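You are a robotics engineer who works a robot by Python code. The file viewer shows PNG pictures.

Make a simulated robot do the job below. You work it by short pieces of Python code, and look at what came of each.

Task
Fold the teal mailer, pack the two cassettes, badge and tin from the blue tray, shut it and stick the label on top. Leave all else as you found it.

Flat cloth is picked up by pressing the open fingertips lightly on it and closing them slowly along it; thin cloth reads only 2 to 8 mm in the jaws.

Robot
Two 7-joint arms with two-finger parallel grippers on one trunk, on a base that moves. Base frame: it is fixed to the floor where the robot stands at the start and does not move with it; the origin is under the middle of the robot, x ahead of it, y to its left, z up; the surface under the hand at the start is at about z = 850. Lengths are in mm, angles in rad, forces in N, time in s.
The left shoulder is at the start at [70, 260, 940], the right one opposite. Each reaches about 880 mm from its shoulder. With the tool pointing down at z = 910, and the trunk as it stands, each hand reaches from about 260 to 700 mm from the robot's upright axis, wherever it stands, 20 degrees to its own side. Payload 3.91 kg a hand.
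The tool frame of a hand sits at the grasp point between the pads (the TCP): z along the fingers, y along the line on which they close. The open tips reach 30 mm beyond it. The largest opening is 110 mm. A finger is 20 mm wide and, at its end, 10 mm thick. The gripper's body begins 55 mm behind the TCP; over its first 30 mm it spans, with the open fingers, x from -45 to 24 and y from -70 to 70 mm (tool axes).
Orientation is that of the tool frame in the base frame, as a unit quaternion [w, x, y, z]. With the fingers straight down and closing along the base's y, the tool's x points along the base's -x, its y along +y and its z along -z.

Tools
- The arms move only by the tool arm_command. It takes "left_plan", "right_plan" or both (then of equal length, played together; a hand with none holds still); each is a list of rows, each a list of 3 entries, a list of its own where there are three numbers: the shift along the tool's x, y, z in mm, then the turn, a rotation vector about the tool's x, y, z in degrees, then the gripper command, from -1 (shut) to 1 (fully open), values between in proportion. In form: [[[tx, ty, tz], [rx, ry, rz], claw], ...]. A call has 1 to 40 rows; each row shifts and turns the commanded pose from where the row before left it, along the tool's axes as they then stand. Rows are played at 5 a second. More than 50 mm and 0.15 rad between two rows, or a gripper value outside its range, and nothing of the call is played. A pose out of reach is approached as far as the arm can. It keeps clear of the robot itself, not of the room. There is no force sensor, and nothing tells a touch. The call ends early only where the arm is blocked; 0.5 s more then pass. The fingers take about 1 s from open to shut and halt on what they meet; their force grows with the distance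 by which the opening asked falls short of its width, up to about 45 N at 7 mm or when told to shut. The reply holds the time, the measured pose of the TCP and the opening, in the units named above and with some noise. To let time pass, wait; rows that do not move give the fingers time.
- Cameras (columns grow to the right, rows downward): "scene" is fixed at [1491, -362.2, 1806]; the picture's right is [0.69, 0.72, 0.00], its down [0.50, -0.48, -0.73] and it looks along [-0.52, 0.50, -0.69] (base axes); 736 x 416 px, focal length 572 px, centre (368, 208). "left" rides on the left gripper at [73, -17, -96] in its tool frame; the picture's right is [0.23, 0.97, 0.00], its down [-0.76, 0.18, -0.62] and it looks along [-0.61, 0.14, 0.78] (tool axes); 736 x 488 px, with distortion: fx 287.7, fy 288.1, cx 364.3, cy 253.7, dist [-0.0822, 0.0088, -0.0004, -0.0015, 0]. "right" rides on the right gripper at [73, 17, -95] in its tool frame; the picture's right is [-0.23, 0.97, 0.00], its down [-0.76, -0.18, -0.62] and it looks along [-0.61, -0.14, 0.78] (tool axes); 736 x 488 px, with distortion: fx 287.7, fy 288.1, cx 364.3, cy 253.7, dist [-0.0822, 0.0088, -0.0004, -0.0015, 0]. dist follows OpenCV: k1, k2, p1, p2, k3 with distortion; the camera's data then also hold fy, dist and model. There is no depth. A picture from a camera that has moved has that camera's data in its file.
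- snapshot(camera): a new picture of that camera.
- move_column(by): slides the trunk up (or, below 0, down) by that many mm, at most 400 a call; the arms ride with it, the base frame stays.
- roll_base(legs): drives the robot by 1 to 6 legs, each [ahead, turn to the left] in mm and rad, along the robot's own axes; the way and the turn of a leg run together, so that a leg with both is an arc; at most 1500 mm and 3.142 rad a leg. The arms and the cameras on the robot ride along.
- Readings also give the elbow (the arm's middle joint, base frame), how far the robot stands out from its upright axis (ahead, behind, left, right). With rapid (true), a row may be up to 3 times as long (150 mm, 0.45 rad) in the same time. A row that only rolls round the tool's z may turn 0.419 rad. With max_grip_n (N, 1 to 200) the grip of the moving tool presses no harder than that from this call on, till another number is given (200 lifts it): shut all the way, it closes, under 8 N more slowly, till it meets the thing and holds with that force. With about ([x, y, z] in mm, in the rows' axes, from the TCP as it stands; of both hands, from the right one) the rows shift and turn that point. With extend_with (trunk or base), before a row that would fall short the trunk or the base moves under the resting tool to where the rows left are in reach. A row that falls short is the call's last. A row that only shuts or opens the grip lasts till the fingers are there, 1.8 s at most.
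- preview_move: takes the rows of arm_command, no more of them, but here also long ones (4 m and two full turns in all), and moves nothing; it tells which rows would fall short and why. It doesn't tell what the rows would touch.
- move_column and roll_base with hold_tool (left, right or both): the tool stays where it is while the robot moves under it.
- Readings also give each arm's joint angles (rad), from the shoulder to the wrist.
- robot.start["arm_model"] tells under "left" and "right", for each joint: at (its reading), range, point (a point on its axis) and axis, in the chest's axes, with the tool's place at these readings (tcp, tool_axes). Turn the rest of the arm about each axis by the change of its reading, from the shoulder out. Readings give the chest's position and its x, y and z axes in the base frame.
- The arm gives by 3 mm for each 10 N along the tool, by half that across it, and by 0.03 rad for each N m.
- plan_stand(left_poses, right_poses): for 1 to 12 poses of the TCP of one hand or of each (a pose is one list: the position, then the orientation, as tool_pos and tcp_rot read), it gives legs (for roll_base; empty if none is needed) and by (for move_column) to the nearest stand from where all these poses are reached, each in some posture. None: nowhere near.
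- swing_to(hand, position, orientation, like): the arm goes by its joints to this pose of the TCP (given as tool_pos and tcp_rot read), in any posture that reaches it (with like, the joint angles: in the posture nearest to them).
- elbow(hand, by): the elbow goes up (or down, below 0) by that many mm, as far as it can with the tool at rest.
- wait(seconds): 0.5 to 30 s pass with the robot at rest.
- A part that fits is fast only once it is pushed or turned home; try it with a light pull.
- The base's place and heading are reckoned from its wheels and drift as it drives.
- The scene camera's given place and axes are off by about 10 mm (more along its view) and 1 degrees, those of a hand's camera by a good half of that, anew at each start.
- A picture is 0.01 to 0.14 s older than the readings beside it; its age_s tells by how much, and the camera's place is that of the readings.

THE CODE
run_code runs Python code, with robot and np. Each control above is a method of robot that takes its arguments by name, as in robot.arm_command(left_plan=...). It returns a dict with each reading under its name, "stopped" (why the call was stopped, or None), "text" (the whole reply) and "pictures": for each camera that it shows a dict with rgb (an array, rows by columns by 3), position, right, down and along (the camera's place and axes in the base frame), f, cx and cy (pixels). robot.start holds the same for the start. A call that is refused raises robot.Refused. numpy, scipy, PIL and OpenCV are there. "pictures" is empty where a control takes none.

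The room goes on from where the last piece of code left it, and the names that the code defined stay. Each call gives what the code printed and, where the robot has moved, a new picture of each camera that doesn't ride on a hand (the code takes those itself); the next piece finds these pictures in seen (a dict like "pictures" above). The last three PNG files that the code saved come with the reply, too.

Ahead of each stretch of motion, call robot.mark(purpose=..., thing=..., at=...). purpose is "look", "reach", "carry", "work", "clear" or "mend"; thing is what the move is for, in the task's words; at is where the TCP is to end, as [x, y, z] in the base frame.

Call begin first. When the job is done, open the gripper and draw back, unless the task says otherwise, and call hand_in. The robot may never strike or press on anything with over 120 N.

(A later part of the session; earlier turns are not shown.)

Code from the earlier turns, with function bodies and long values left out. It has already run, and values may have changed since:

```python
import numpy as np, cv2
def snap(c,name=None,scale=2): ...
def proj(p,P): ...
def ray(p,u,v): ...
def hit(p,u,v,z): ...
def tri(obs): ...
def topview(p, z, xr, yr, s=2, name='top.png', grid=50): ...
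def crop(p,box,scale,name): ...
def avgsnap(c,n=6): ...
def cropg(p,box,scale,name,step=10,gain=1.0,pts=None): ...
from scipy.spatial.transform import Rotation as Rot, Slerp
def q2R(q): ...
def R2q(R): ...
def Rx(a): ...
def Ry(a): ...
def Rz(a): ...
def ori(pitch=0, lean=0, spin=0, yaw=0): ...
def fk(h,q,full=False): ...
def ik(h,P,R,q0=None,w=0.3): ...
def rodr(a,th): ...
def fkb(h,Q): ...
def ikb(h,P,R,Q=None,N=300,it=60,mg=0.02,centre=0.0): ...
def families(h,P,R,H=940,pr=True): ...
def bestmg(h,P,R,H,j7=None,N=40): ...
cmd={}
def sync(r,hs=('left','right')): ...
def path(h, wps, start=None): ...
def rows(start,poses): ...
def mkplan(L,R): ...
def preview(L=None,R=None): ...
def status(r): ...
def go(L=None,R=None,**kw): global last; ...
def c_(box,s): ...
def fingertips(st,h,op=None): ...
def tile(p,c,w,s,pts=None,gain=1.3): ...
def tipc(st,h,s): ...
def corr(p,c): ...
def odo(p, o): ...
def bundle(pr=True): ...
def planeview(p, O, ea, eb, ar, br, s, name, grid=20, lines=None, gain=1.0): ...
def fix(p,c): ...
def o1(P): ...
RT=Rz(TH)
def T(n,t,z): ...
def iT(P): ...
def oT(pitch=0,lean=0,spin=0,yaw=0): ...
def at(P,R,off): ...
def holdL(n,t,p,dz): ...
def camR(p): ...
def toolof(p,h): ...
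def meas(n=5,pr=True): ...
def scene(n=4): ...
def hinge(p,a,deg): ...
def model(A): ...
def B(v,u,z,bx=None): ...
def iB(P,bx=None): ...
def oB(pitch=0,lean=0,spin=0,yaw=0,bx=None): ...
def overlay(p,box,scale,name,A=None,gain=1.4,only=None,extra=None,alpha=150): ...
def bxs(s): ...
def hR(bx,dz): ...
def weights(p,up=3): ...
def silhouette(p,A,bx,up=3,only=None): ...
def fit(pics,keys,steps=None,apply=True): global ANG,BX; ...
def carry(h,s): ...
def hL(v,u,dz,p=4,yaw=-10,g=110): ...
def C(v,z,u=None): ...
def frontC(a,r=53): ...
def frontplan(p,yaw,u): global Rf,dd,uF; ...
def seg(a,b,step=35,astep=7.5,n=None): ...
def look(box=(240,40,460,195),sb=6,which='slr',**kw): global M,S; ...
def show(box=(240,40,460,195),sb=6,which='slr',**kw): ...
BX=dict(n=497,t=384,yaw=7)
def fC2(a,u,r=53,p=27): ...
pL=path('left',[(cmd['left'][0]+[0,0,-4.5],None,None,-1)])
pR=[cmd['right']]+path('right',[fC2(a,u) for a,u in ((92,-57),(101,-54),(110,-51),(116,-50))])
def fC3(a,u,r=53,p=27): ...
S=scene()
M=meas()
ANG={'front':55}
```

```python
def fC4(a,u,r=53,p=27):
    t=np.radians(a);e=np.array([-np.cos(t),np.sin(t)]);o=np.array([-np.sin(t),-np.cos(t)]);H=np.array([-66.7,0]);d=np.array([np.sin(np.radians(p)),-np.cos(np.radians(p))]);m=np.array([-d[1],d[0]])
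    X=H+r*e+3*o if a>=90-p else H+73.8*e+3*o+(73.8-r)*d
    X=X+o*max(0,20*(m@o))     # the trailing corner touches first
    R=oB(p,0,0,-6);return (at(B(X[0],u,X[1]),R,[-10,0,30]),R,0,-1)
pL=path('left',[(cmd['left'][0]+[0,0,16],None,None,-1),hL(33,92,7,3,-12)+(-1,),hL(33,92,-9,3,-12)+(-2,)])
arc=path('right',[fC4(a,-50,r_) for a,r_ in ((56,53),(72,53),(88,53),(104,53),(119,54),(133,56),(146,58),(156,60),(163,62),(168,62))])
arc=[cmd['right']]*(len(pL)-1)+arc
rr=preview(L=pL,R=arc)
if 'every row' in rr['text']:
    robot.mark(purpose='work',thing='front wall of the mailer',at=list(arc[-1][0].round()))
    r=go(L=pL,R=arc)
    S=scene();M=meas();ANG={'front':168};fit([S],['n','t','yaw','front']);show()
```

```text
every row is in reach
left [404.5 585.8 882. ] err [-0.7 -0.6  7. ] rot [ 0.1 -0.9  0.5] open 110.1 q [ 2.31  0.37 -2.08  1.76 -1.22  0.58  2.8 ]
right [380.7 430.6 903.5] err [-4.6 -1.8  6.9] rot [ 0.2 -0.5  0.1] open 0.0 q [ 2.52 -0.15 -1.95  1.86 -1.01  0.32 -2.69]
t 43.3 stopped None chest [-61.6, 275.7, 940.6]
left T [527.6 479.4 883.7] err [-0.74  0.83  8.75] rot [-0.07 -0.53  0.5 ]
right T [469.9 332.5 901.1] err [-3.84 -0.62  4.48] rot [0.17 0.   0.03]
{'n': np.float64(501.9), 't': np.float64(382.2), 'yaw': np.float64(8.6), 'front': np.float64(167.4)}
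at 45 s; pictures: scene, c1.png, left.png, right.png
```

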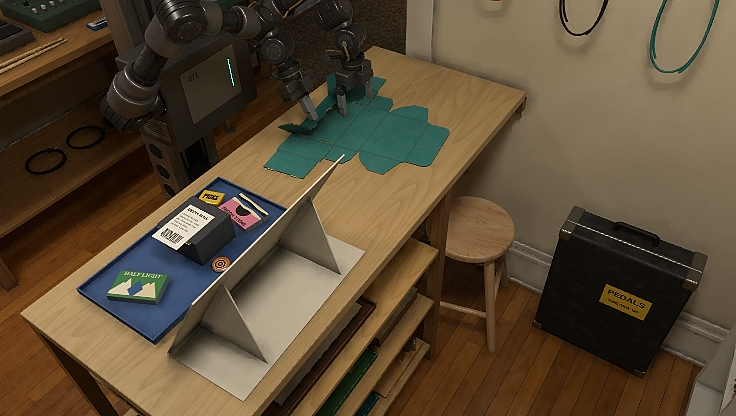

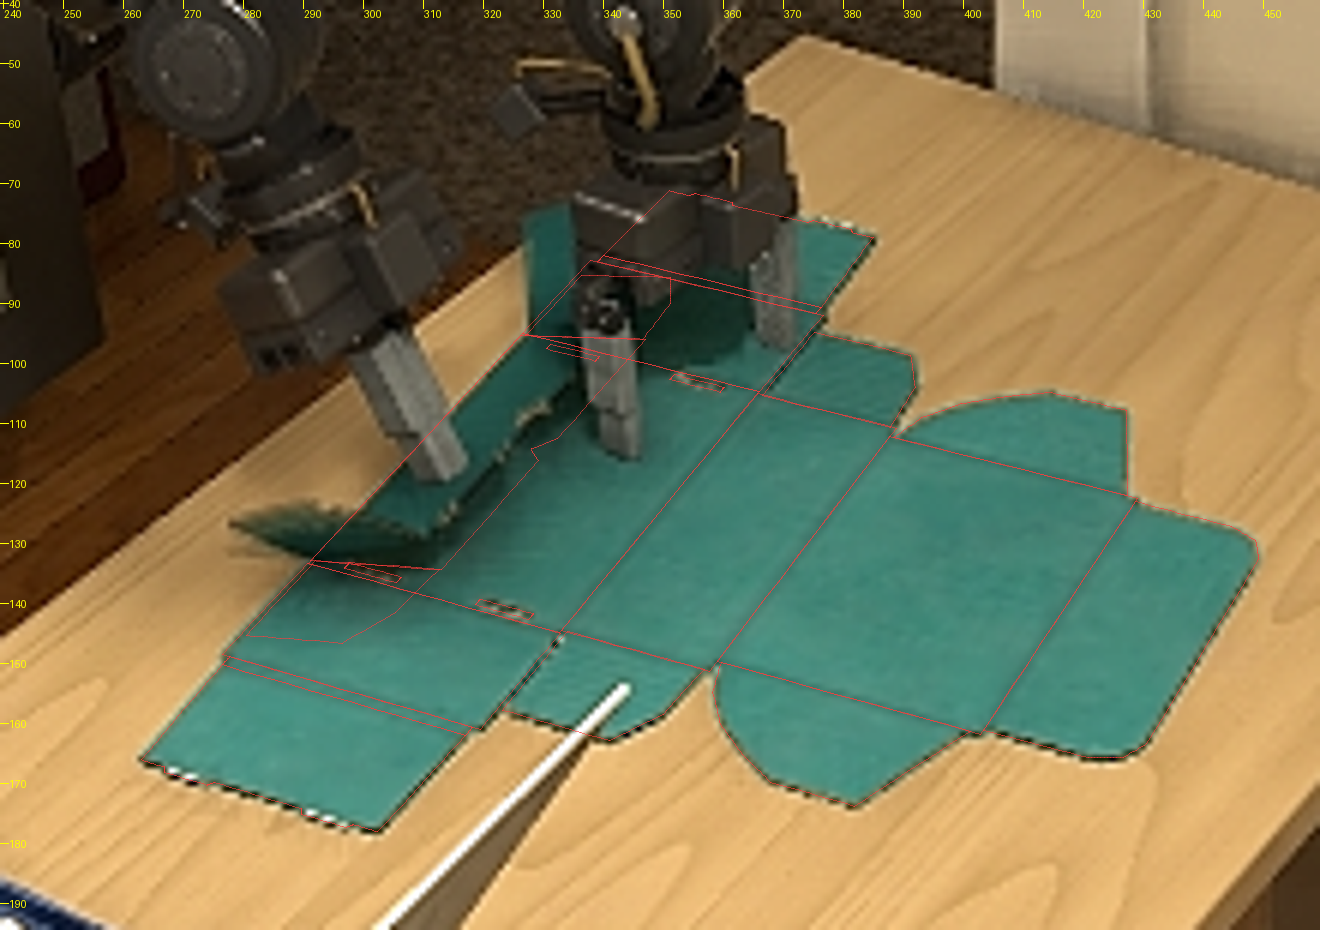

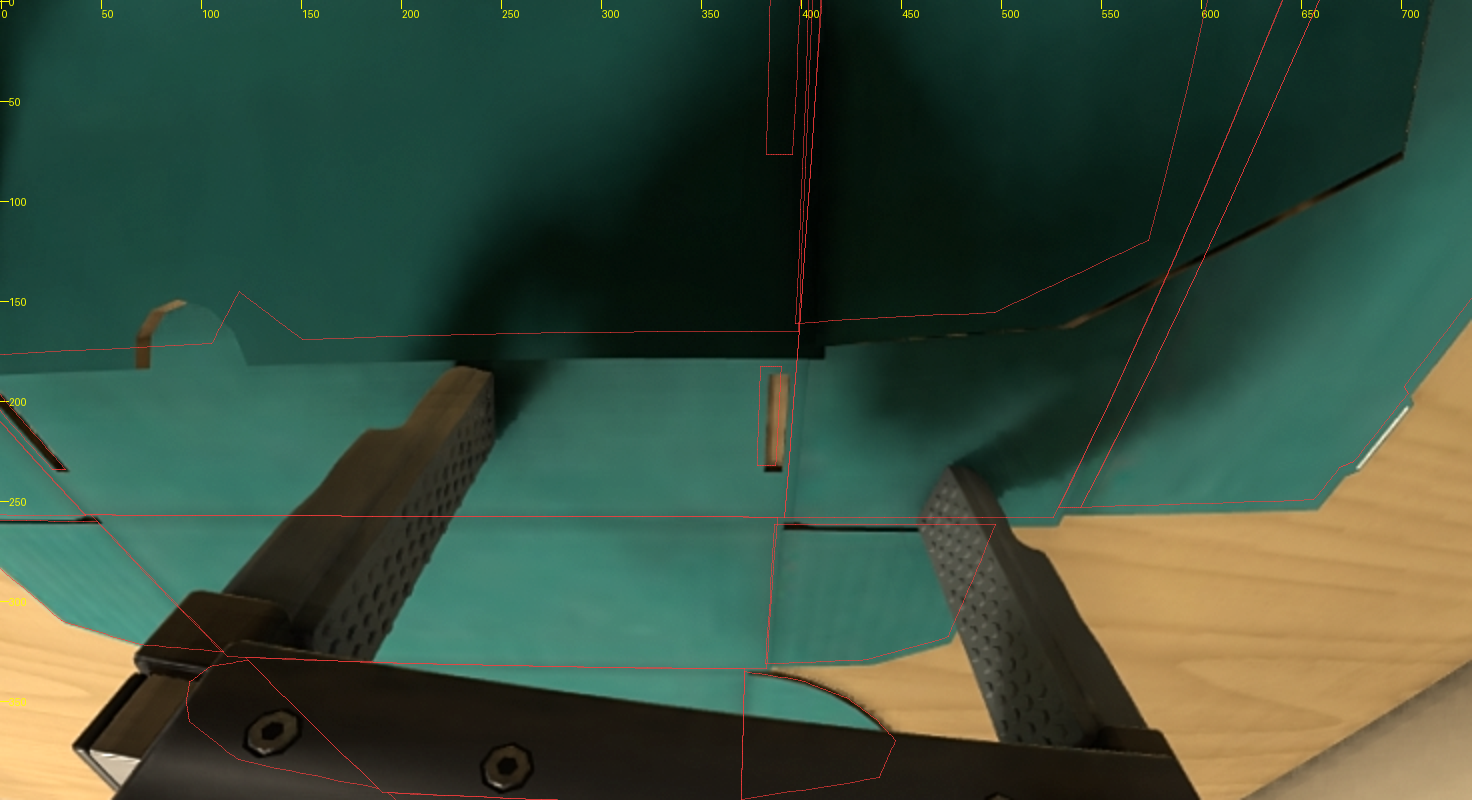

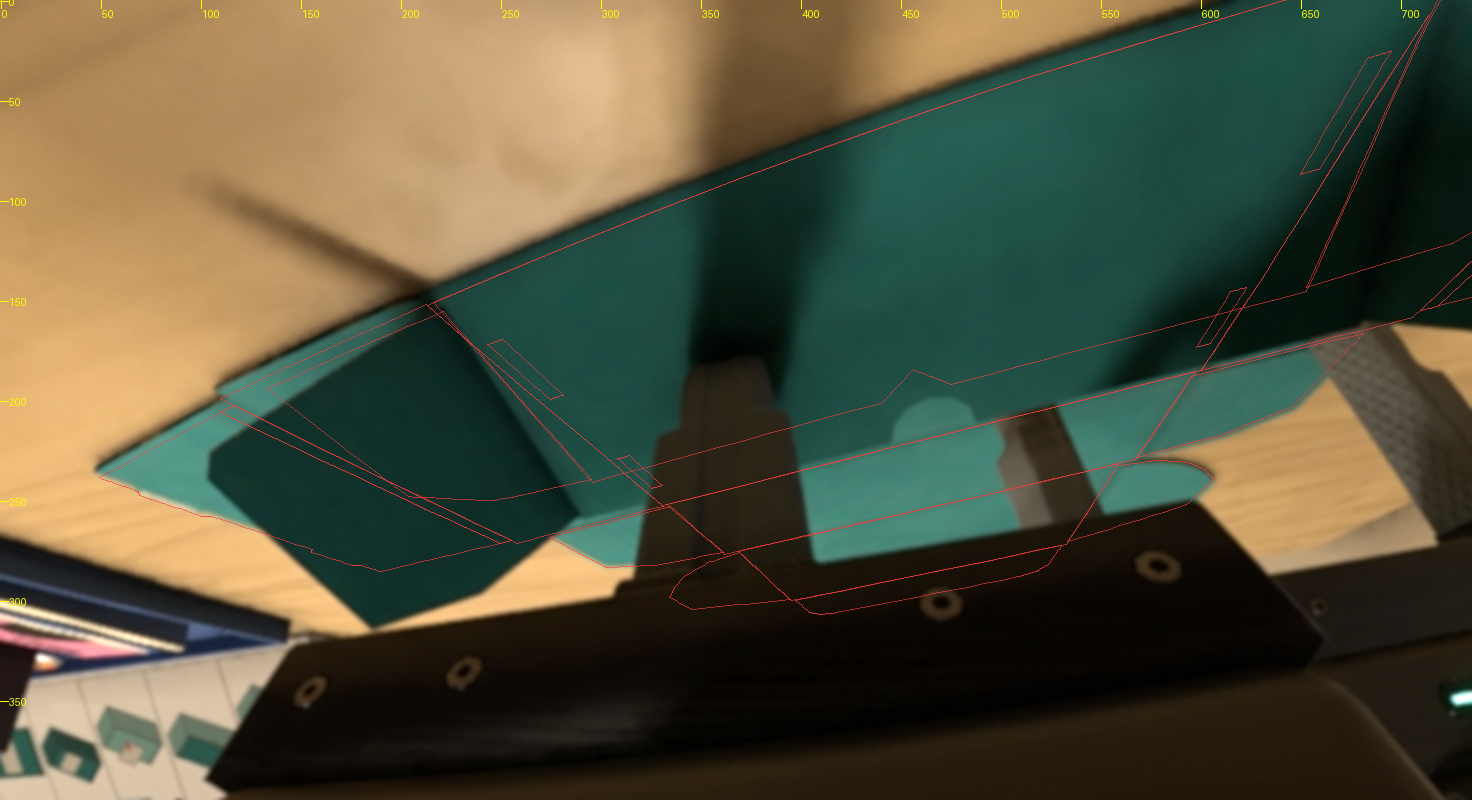

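```python
ANG={'front':156,'efL':-35,'efR':-40}
fit([S,M['right'][2]],['front','efL','efR'])
print('right tip corners',[iB(M['right'][0]+M['right'][1]@[x,0,30]).round(1) for x in(-10,10)])
overlay(M['left'][2],(0,0,736,400),2,'c2.png')
pR=path('right',[fC4(a,-50,r_) for a,r_ in ((148,58),(133,56),(117,54),(101,53),(85,53),(68,53))])
robot.mark(purpose='clear',thing='front wall of the mailer',at=list(pR[-1][0].round()))
r=go(R=pR)
S=scene();M=meas();ANG={'front':80,'efL':-10,'efR':-10};fit([S],['n','t','yaw','front','efL','efR']);show(which='sr')
```

```text
{'front': np.float64(155.8), 'efL': np.float64(-46.8), 'efR': np.float64(-45.5)}
right tip corners [array([-16.7, -47.3,  25.4]), array([-34.4, -44.9,  16.3])]
left [404.9 585.8 881.9] err [-0.3 -0.6  6.9] rot [ 0.  -0.2  0.5] open 110.1 q [ 2.32  0.37 -2.08  1.75 -1.22  0.59  2.79]
right [315.7 402.1 924.5] err [0.2 1.2 0.8] rot [ 0.3 -0.2 -0.1] open 0.0 q [ 2.62 -0.09 -1.8   2.07 -1.03  0.36 -2.54]
t 46.1 stopped None chest [-61.6, 276.5, 941.2]
left T [528.1 478.6 882.4] err [-0.17  0.05  7.38] rot [-0.05 -0.19  0.55]
right T [399.6 319.5 924.3] err [1.05 1.21 0.57] rot [ 0.15 -0.16 -0.06]
{'n': np.float64(502.1), 't': np.float64(382.4), 'yaw': np.float64(8.5), 'front': np.float64(80.0), 'efL': np.float64(-19.6), 'efR': np.float64(-19.9)}
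at 46 s; pictures: scene, c2.png, c1.png, right.png
```

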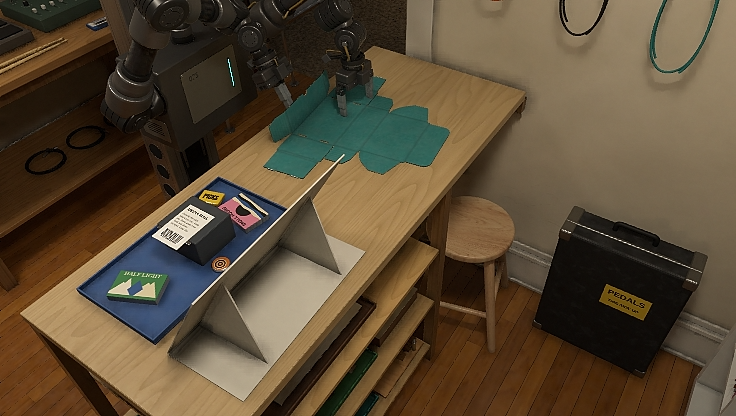

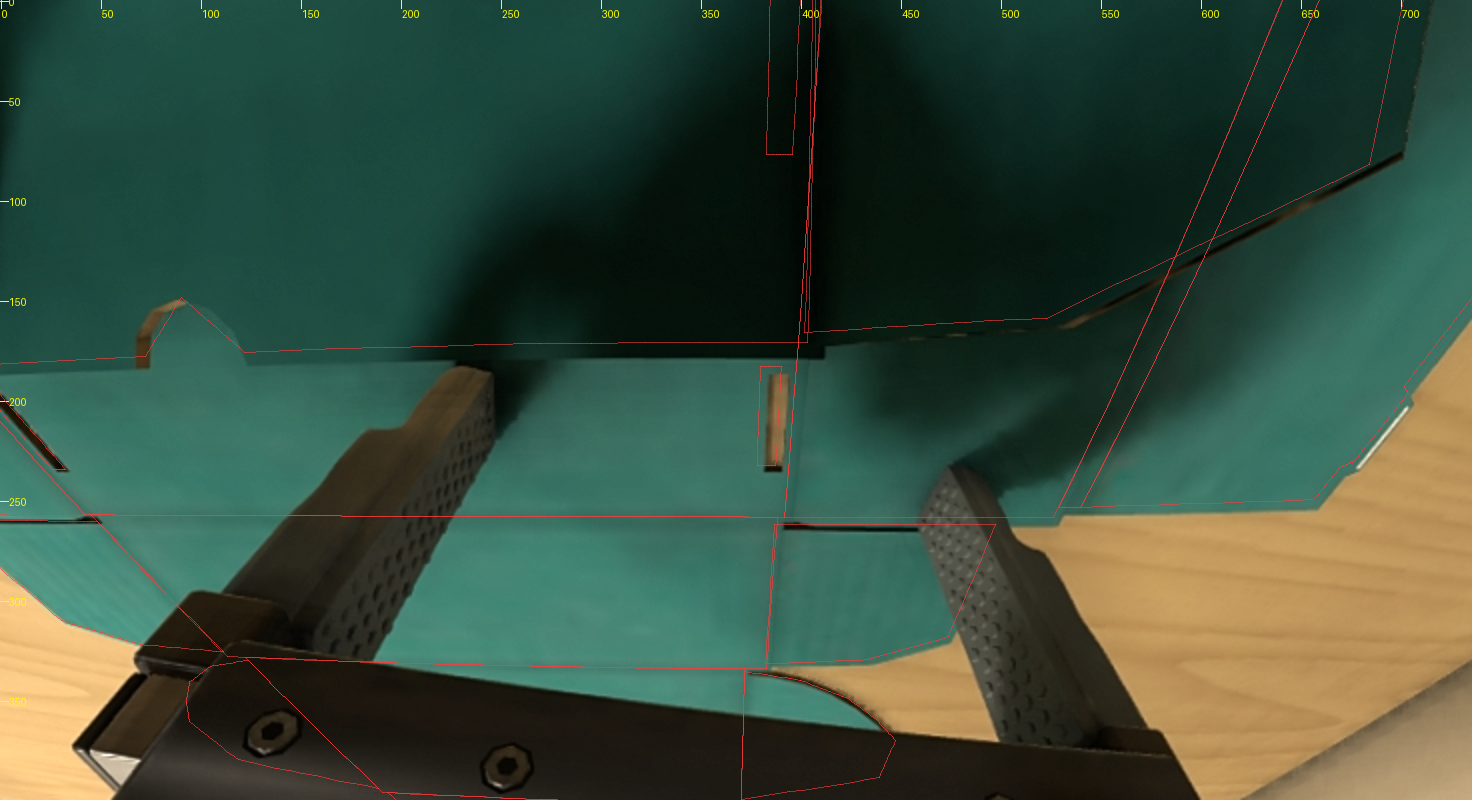

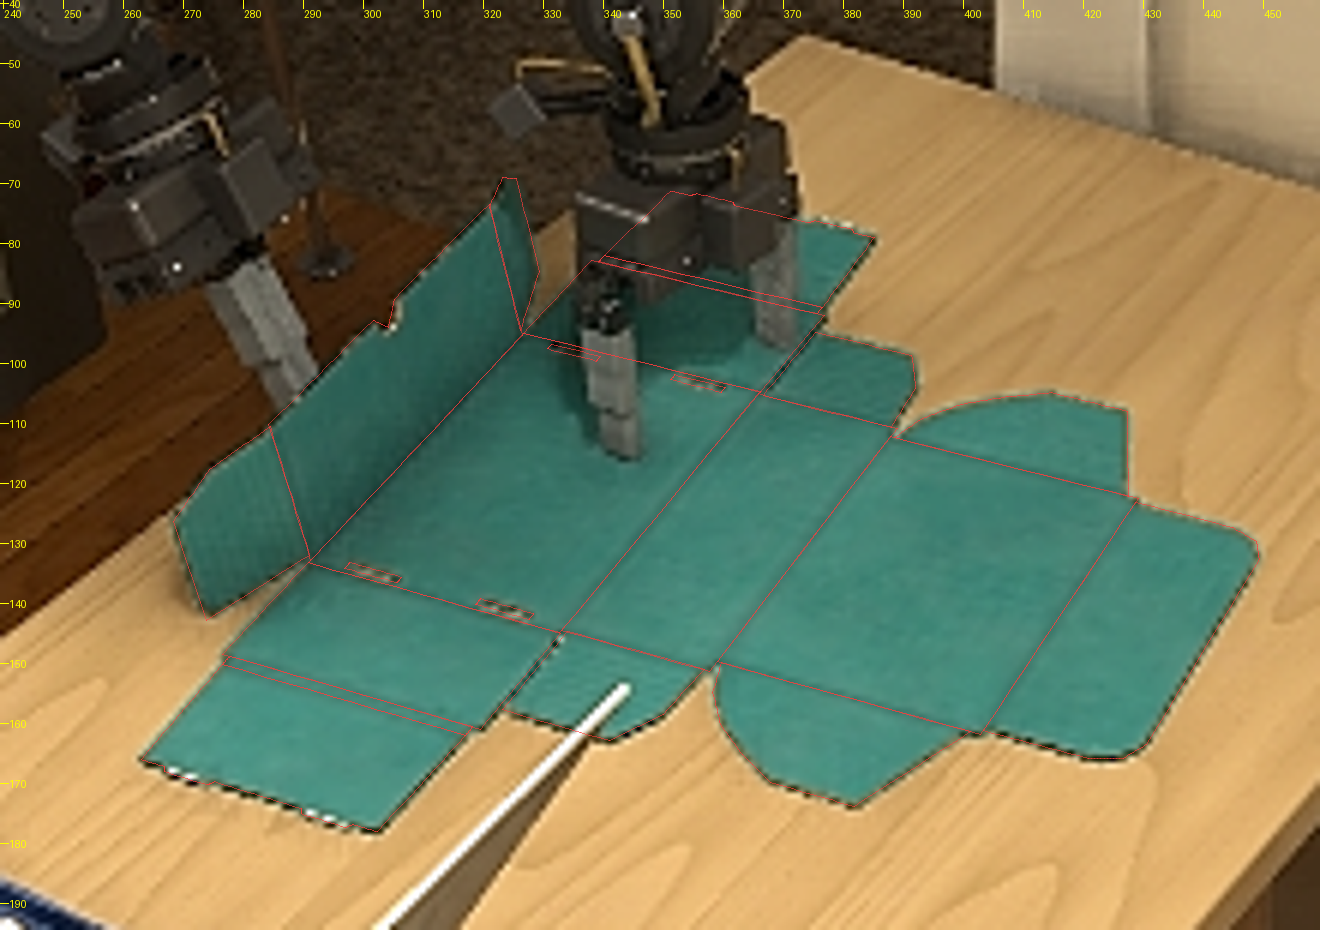

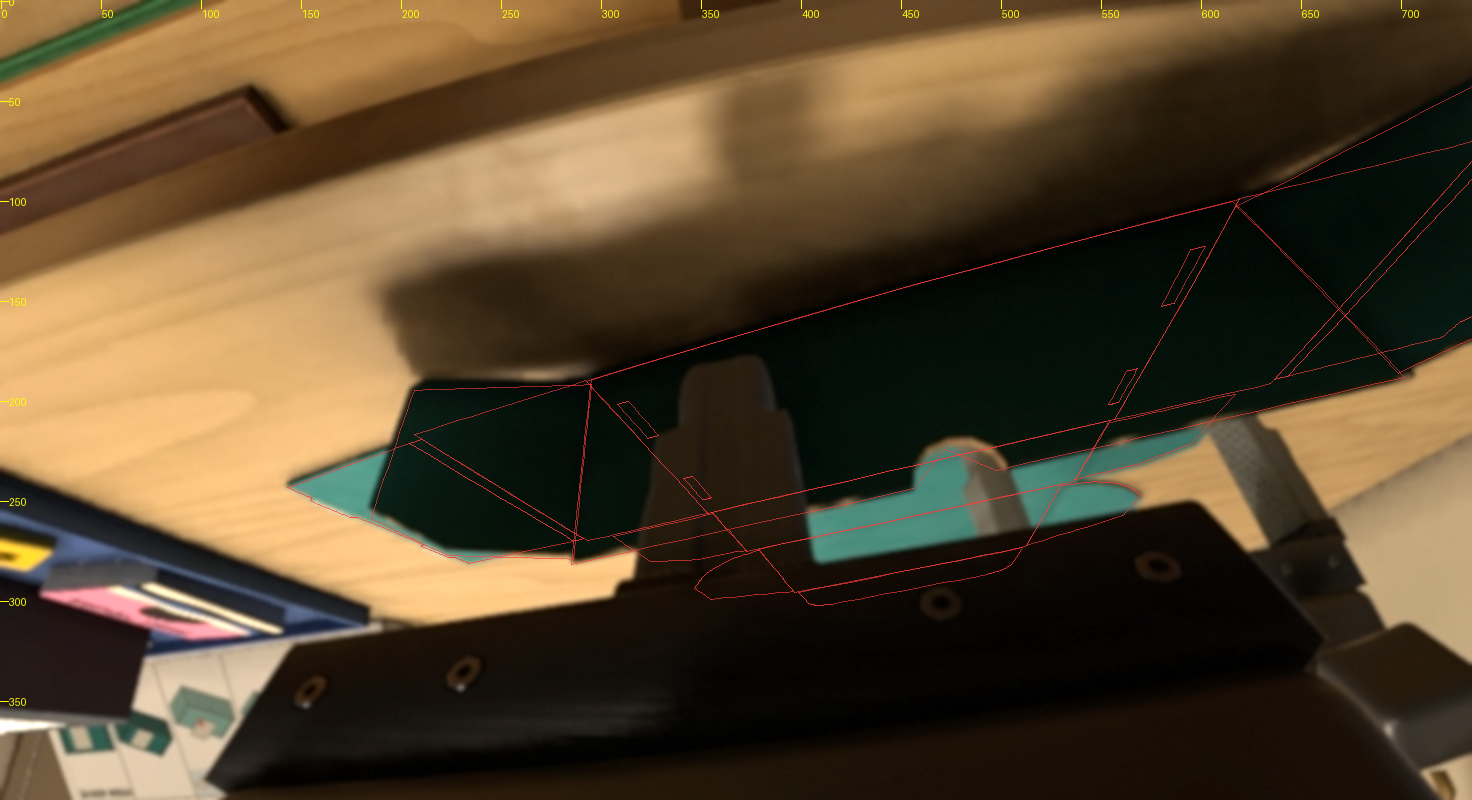

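```python
def earpose(a,s,sv,R,g,z=22,rad=42,v0=None,far=1):
    # s: side (+1 left), sv: -1 front wall, +1 back wall; the finger 'far' (tool y sign) sweeps the ear
    t=np.radians(a);v0=(-70 if sv<0 else 70) if v0 is None else v0
    e=np.array([-sv*np.sin(t),s*np.cos(t)]);o=np.array([sv*np.cos(t),s*np.sin(t)])
    X=np.array([v0,s*104.5])+rad*e+2.5*o
    Rb=(RT@Rz(BX['yaw'])).T@R
    cs=[np.array([x,far*(g/2+y),30]) for x in(-10,10) for y in (0,10)]
    inner=[c for c in cs if (Rb@np.array([c[0],0,0]))[1]*s<0]
    c=min(inner,key=lambda c:(Rb@c)[:2]@o)
    return (at(B(X[0],X[1],z),R,c),R,g)
Re=oB(0,20,-90)
st=earpose(-42,-1,-1,Re,72)
mid=Rot.from_matrix([cmd['right'][1],Re]).mean().as_matrix()
pR0=path('right',[(B(-135,-100,72),mid,10,30),st])
sw=path('right',[earpose(a,-1,-1,Re,72)+(-1,) for a in(-22,0,22,44,66,88,108,125)],pR0[-1])
pin=(at(B(-60,-72,19),Re,[0,0,30]),Re,16)
pp=path('right',[pin+(-4,)],sw[-1])
for x in pR0[-2:]+sw+pp: print(iB(x[0]).round(),round(x[2]))
preview(R=pR0+sw+pp)
```

```text
[-144. -146.   50.] 63
[-146. -154.   47.] 72
[-134. -162.   47.] 72
[-119. -166.   47.] 72
[-103. -164.   47.] 72
[ -89. -156.   47.] 72
[ -79. -144.   47.] 72
[ -74. -128.   47.] 72
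[ -65. -114.   47.] 72
[ -70. -102.   47.] 72
[-68. -97.  47.] 58
[-65. -92.  47.] 44
[-63. -87.  47.] 30
[-60. -82.  47.] 16
every row is in reach
at 46 s; pictures: scene
```

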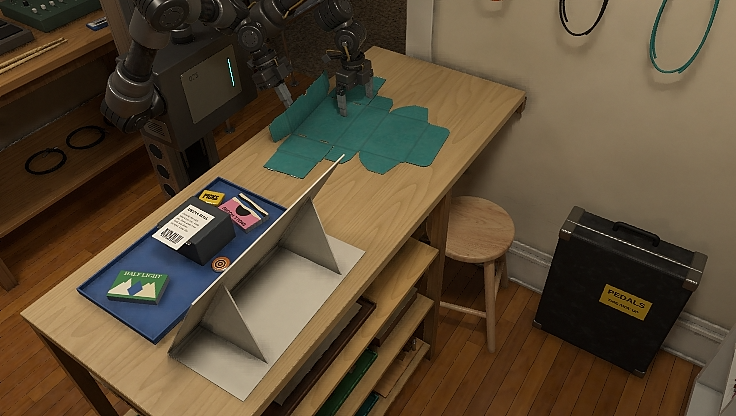

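```python
robot.mark(purpose='reach',thing='right front ear',at=list(pR0[-1][0].round()))
r=go(R=pR0)
robot.mark(purpose='work',thing='right front ear',at=list(pp[-1][0].round()))
r=go(R=sw)
S=scene();M=meas();ANG={'front':75,'efL':-20,'efR':115};fit([S,M['right'][2]],['front','efR']);show(which='sr')
```

```text
left [404.9 585.8 881.8] err [-0.3 -0.6  6.8] rot [0.1 0.  0.5] open 110.1 q [ 2.32  0.37 -2.08  1.75 -1.22  0.59  2.79]
right [321.7 289.3 901.1] err [-1.3 -0.8  0.8] rot [ 0.  -0.1  0.1] open 72.2 q [ 2.3   0.5  -1.74  2.24 -0.89  0.55 -1.28]
t 49.5 stopped None chest [-61.5, 276.5, 941.3]
left [404.9 585.7 881.8] err [-0.3 -0.7  6.8] rot [0.1 0.  0.5] open 110.1 q [ 2.32  0.37 -2.08  1.75 -1.22  0.59  2.79]
right [374.8 365.9 899.6] err [ 0.5 -0.1 -0.7] rot [ 0.1 -0.2  0.1] open 72.2 q [ 2.24  0.3  -1.79  1.91 -0.92  0.59 -1.44]
t 51.6 stopped None chest [-61.4, 276.4, 941.5]
left T [528.2 478.5 882.4] err [-0.12 -0.01  7.43] rot [-0.04 -0.16  0.52]
right T [448.7 272.  900.9] err [0.82 0.97 0.63] rot [ 0.09 -0.12 -0.07]
{'front': np.float64(77.6), 'efR': np.float64(132.8)}
at 52 s; pictures: scene, c1.png, right.png
```

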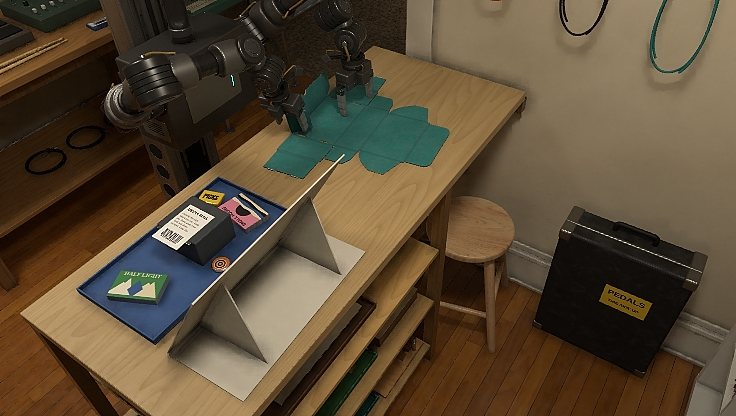

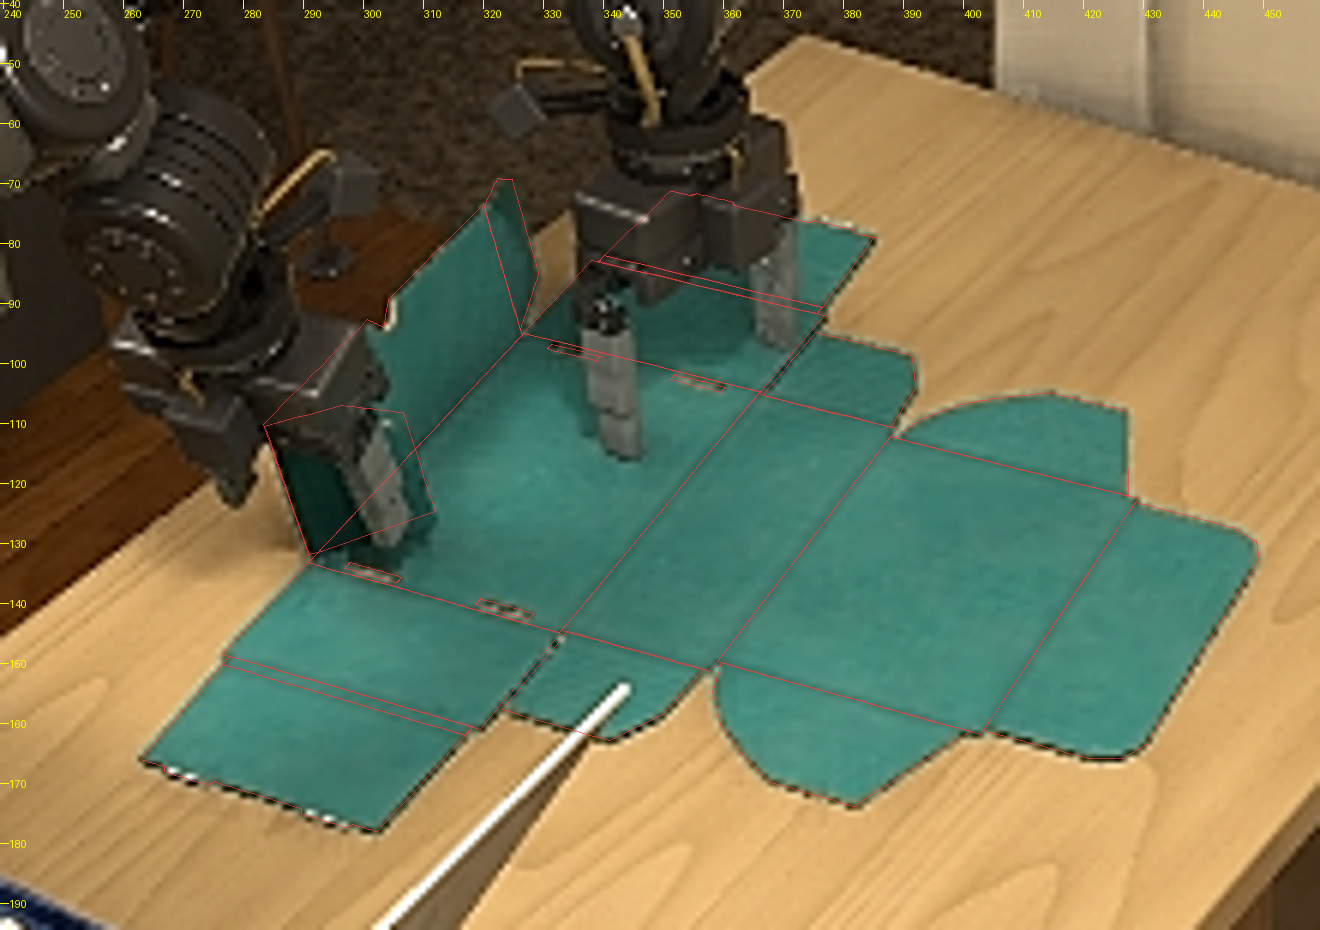

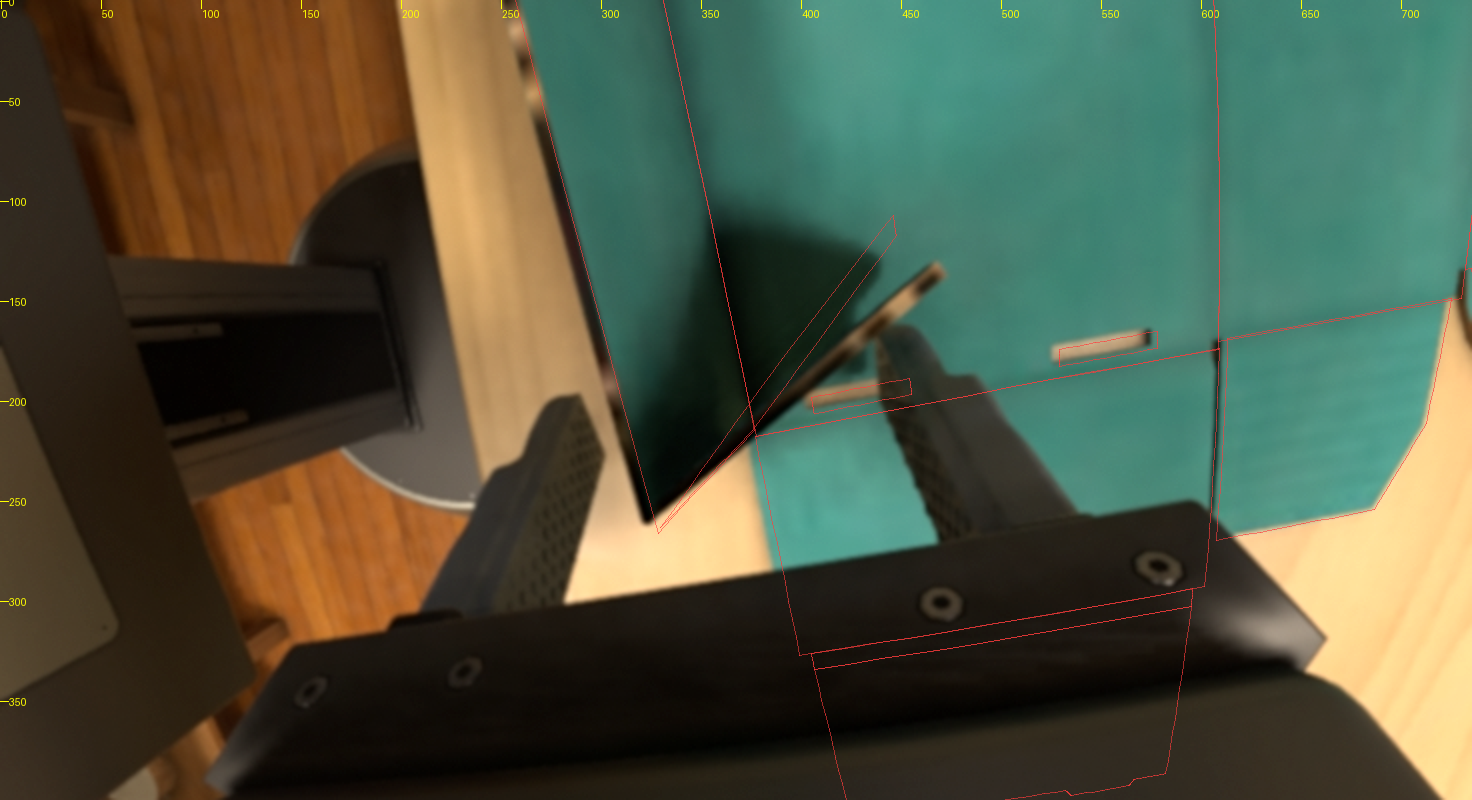

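```python
pp=path('right',[(pin[0],Re,12,-4)])
r=go(R=pp+[pp[-1]],max_grip_n=8)
S=scene();M=meas();ANG={'front':88,'efL':-20,'efR':160};show(which='sr')
```

```text
left [404.9 585.7 881.9] err [-0.3 -0.7  6.9] rot [0.1 0.  0.5] open 110.1 q [ 2.32  0.37 -2.08  1.75 -1.22  0.59  2.79]
right [377.2 388.5 900.7] err [0.8 0.3 0. ] rot [ 0.   0.  -0.1] open 54.3 q [ 2.23  0.25 -1.79  1.85 -0.92  0.59 -1.43]
t 53.1 stopped None chest [-61.5, 276.5, 941.4]
left T [528.2 478.5 882.4] err [-0.1  -0.04  7.45] rot [-0.05 -0.17  0.51]
right T [454.2 291.5 902.7] err [-0.81 -0.63  1.99] rot [ 0.11 -0.19 -0.16]
at 54 s; pictures: scene, c1.png, right.png
```

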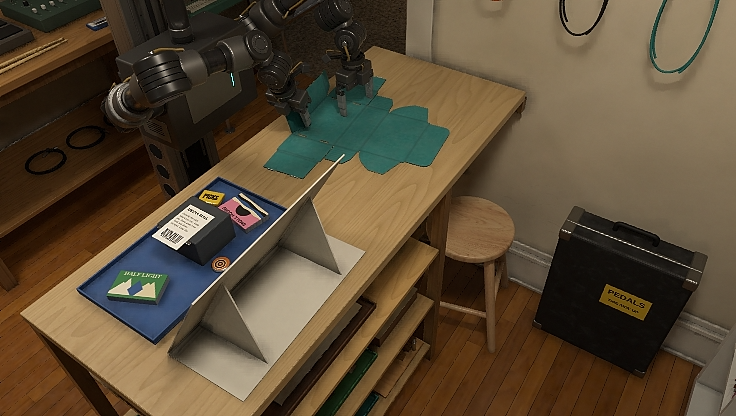

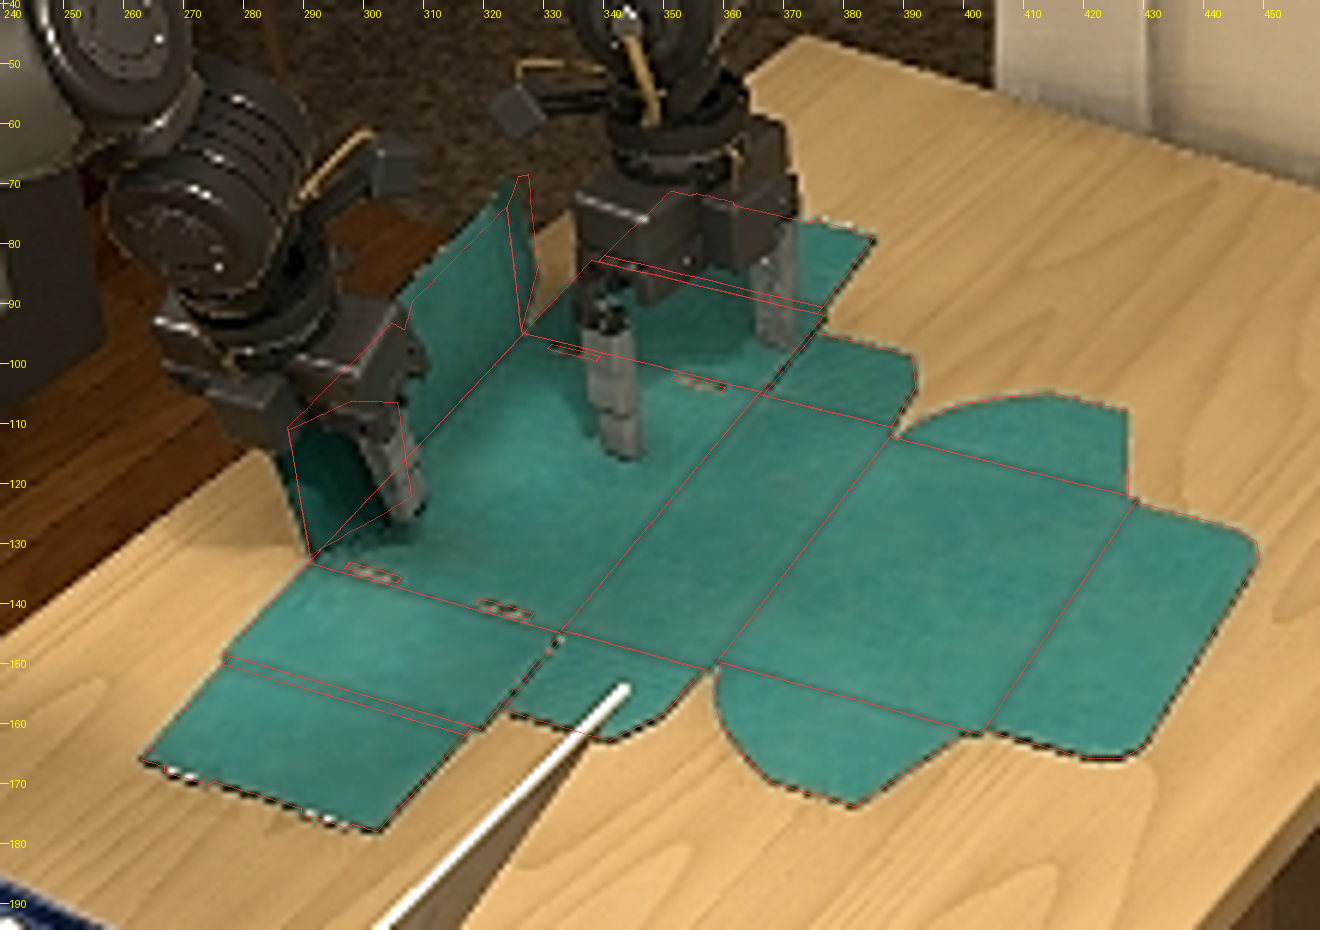

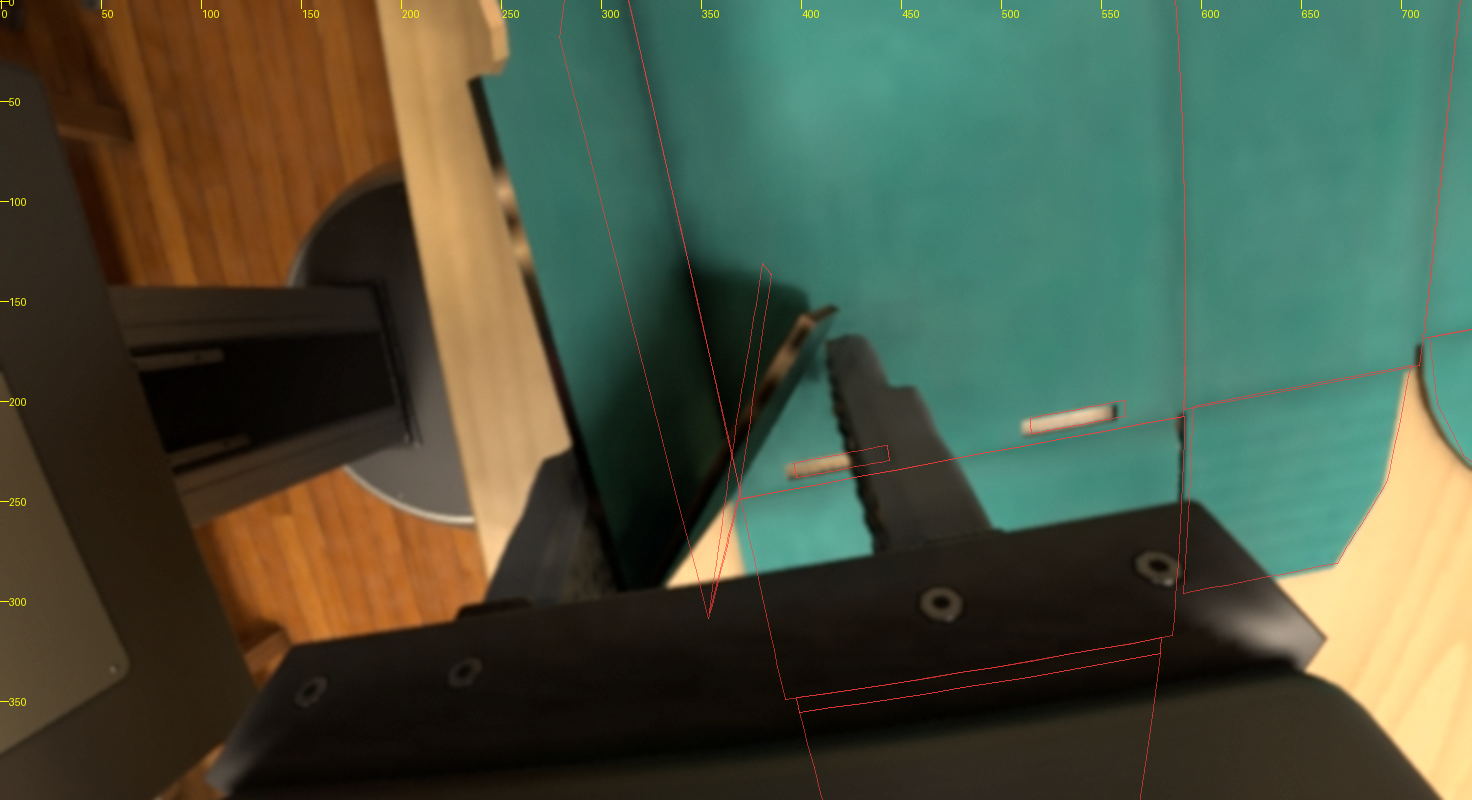

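```python
r=go(R=[(pin[0],Re,0)],max_grip_n=8)
S=scene();M=meas();ANG={'front':88,'efL':-20,'efR':160};show(which='r')
```

```text
left [404.7 585.2 882.3] err [-0.5 -1.2  7.3] rot [ 0.  -0.2  0.8] open 110.1 q [ 2.32  0.37 -2.08  1.75 -1.22  0.59  2.8 ]
right [374.  387.1 902. ] err [-2.4 -1.1  1.3] rot [-0.2  0.4  0. ] open 7.3 q [ 2.24  0.25 -1.82  1.85 -0.89  0.61 -1.43]
t 56.7 stopped None chest [-61.7, 276.1, 941.5]
left T [528.  478.  883.5] err [-0.33 -0.55  8.47] rot [-0.05 -0.4   0.87]
right T [452.3 291.4 902.2] err [-2.73 -0.8   1.55] rot [-0.11  0.41 -0.08]
at 57 s; pictures: scene, right.png
```

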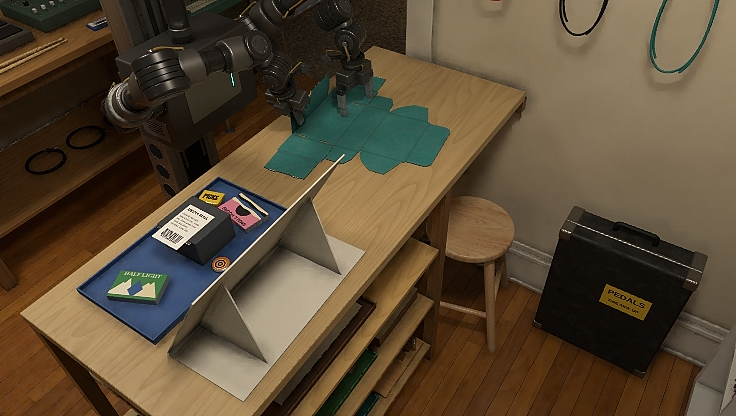

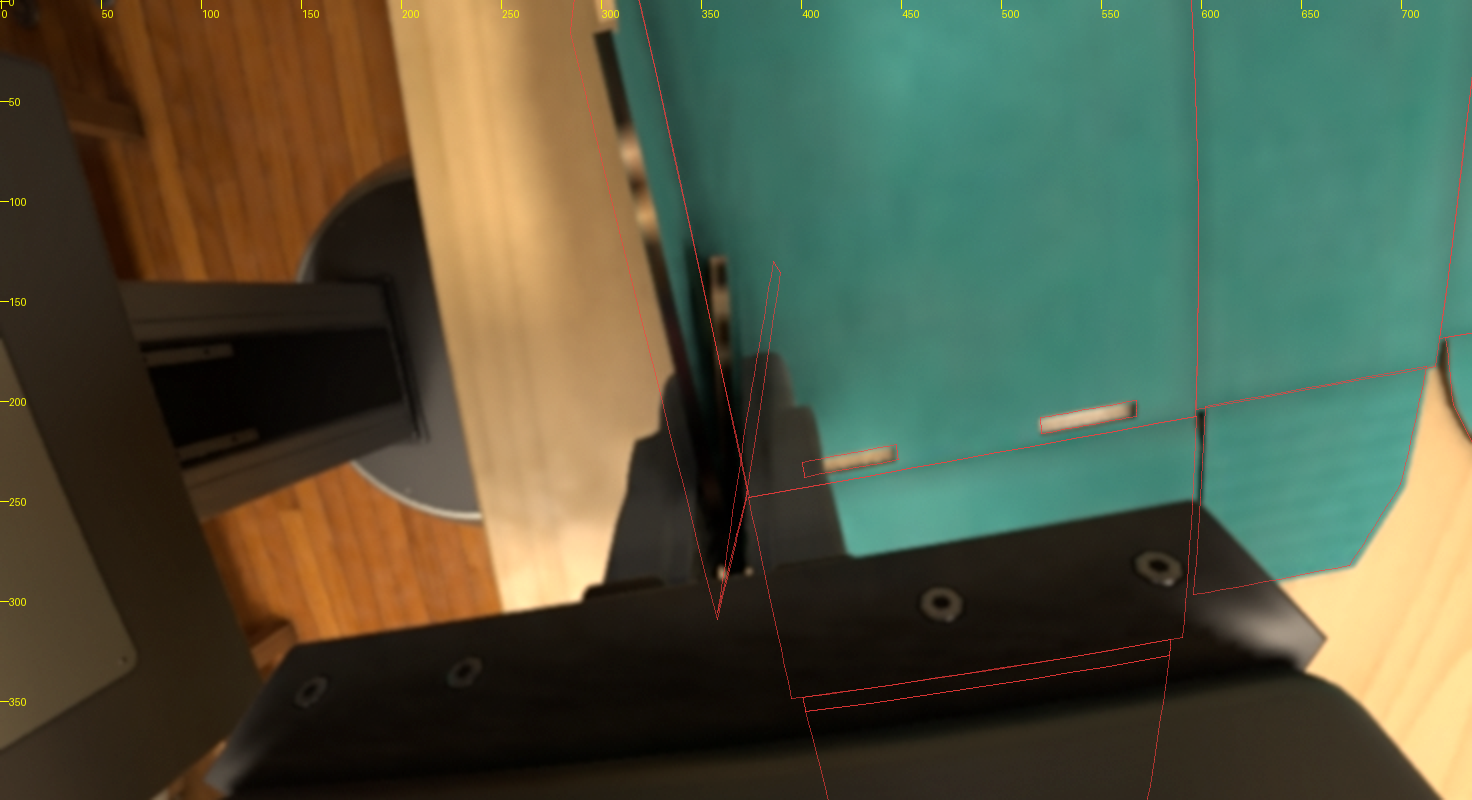

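```python
rel=path('right',[(pin[0],Re,40,-2),earpose(118,-1,-1,Re,72)+(-2,),earpose(92,-1,-1,Re,72)+(-1,),earpose(62,-1,-1,Re,72)+(-1,)])
def padpose(v,u,z,s,g,lean=3,pitch=0,spin=180,yaw=0,x=0):
    # lower pad edge of the outer finger at (v,u,z); s: side (+1 left); lean>0 tips the hand outward
    R=oB(pitch,-s*lean,spin,yaw);y=np.sign(((RT@Rz(BX['yaw'])).T@R)[1,1])*s
    return (at(B(v,u,z),R,[x,y*g/2,30]),R,g)
tg=padpose(96,-175,22,-1,100)
Rm=Rot.from_matrix([Re,tg[1]]).mean().as_matrix()
Rq=Re@Rot.from_rotvec(0.25*Rot.from_matrix(Re.T@tg[1]).as_rotvec()).as_matrix()
Rq2=Re@Rot.from_rotvec(0.7*Rot.from_matrix(Re.T@tg[1]).as_rotvec()).as_matrix()
tr=path('right',[(B(-78,-175,112),Rq,75),(B(35,-145,112),Rq2,92),tg,padpose(96,-175,4,-1,100)+(-1,),padpose(96,-174,-4.3,-1,100)+(-2,)],rel[-1])
rr=preview(R=rel+tr)
if 'every row' in rr['text']:
    robot.mark(purpose='clear',thing='right front ear',at=list(rel[-1][0].round()))
    r=go(R=rel,max_grip_n=200)
    M=meas();overlay(M['right'][2],(0,0,736,400),2,'c2.png',A={'front':78,'efR':85})
    robot.mark(purpose='reach',thing='right back ear',at=list(tr[-1][0].round()))
    r=go(R=tr)
    S=scene();M=meas();ANG={'front':78,'efL':-20,'efR':85};fit([S],['n','t','yaw','front']);show(which='sr')
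```

```text
every row is in reach
left [404.8 585.2 882.3] err [-0.4 -1.2  7.3] rot [ 0.  -0.1  0.8] open 110.1 q [ 2.32  0.37 -2.08  1.75 -1.22  0.59  2.8 ]
right [382.  322.  901.5] err [0.6 0.5 1.2] rot [ 0.2 -0.1 -0.1] open 71.9 q [ 2.26  0.42 -1.83  1.99 -0.92  0.6  -1.47]
t 58.8 stopped None chest [-61.2, 276.2, 941.5]
left T [528.1 478.  883.4] err [-0.22 -0.55  8.47] rot [-0.07 -0.33  0.85]
right T [445.1 226.3 900.5] err [0.5  0.23 0.2 ] rot [ 0.26 -0.2  -0.15]
left [404.7 585.2 882.3] err [-0.5 -1.2  7.3] rot [ 0.  -0.1  0.8] open 110.1 q [ 2.32  0.37 -2.08  1.75 -1.22  0.59  2.8 ]
right [536.9 405.9 882.7] err [-0.5  0.2  0.9] rot [ 0.2 -0.1 -0.2] open 99.9 q [ 2.15 -0.19 -2.22  0.92 -1.27  0.94 -0.63]
t 62.6 stopped None chest [-61.3, 276.4, 941.6]
left T [528.  477.9 883.5] err [-0.31 -0.61  8.47] rot [-0.07 -0.33  0.79]
right T [615.3 271.8 882.8] err [-0.41 -0.63  1.05] rot [ 0.11 -0.14 -0.24]
{'n': np.float64(503.2), 't': np.float64(382.6), 'yaw': np.float64(9.0), 'front': np.float64(79.9)}
at 63 s; pictures: scene, c2.png, c1.png, right.png
```

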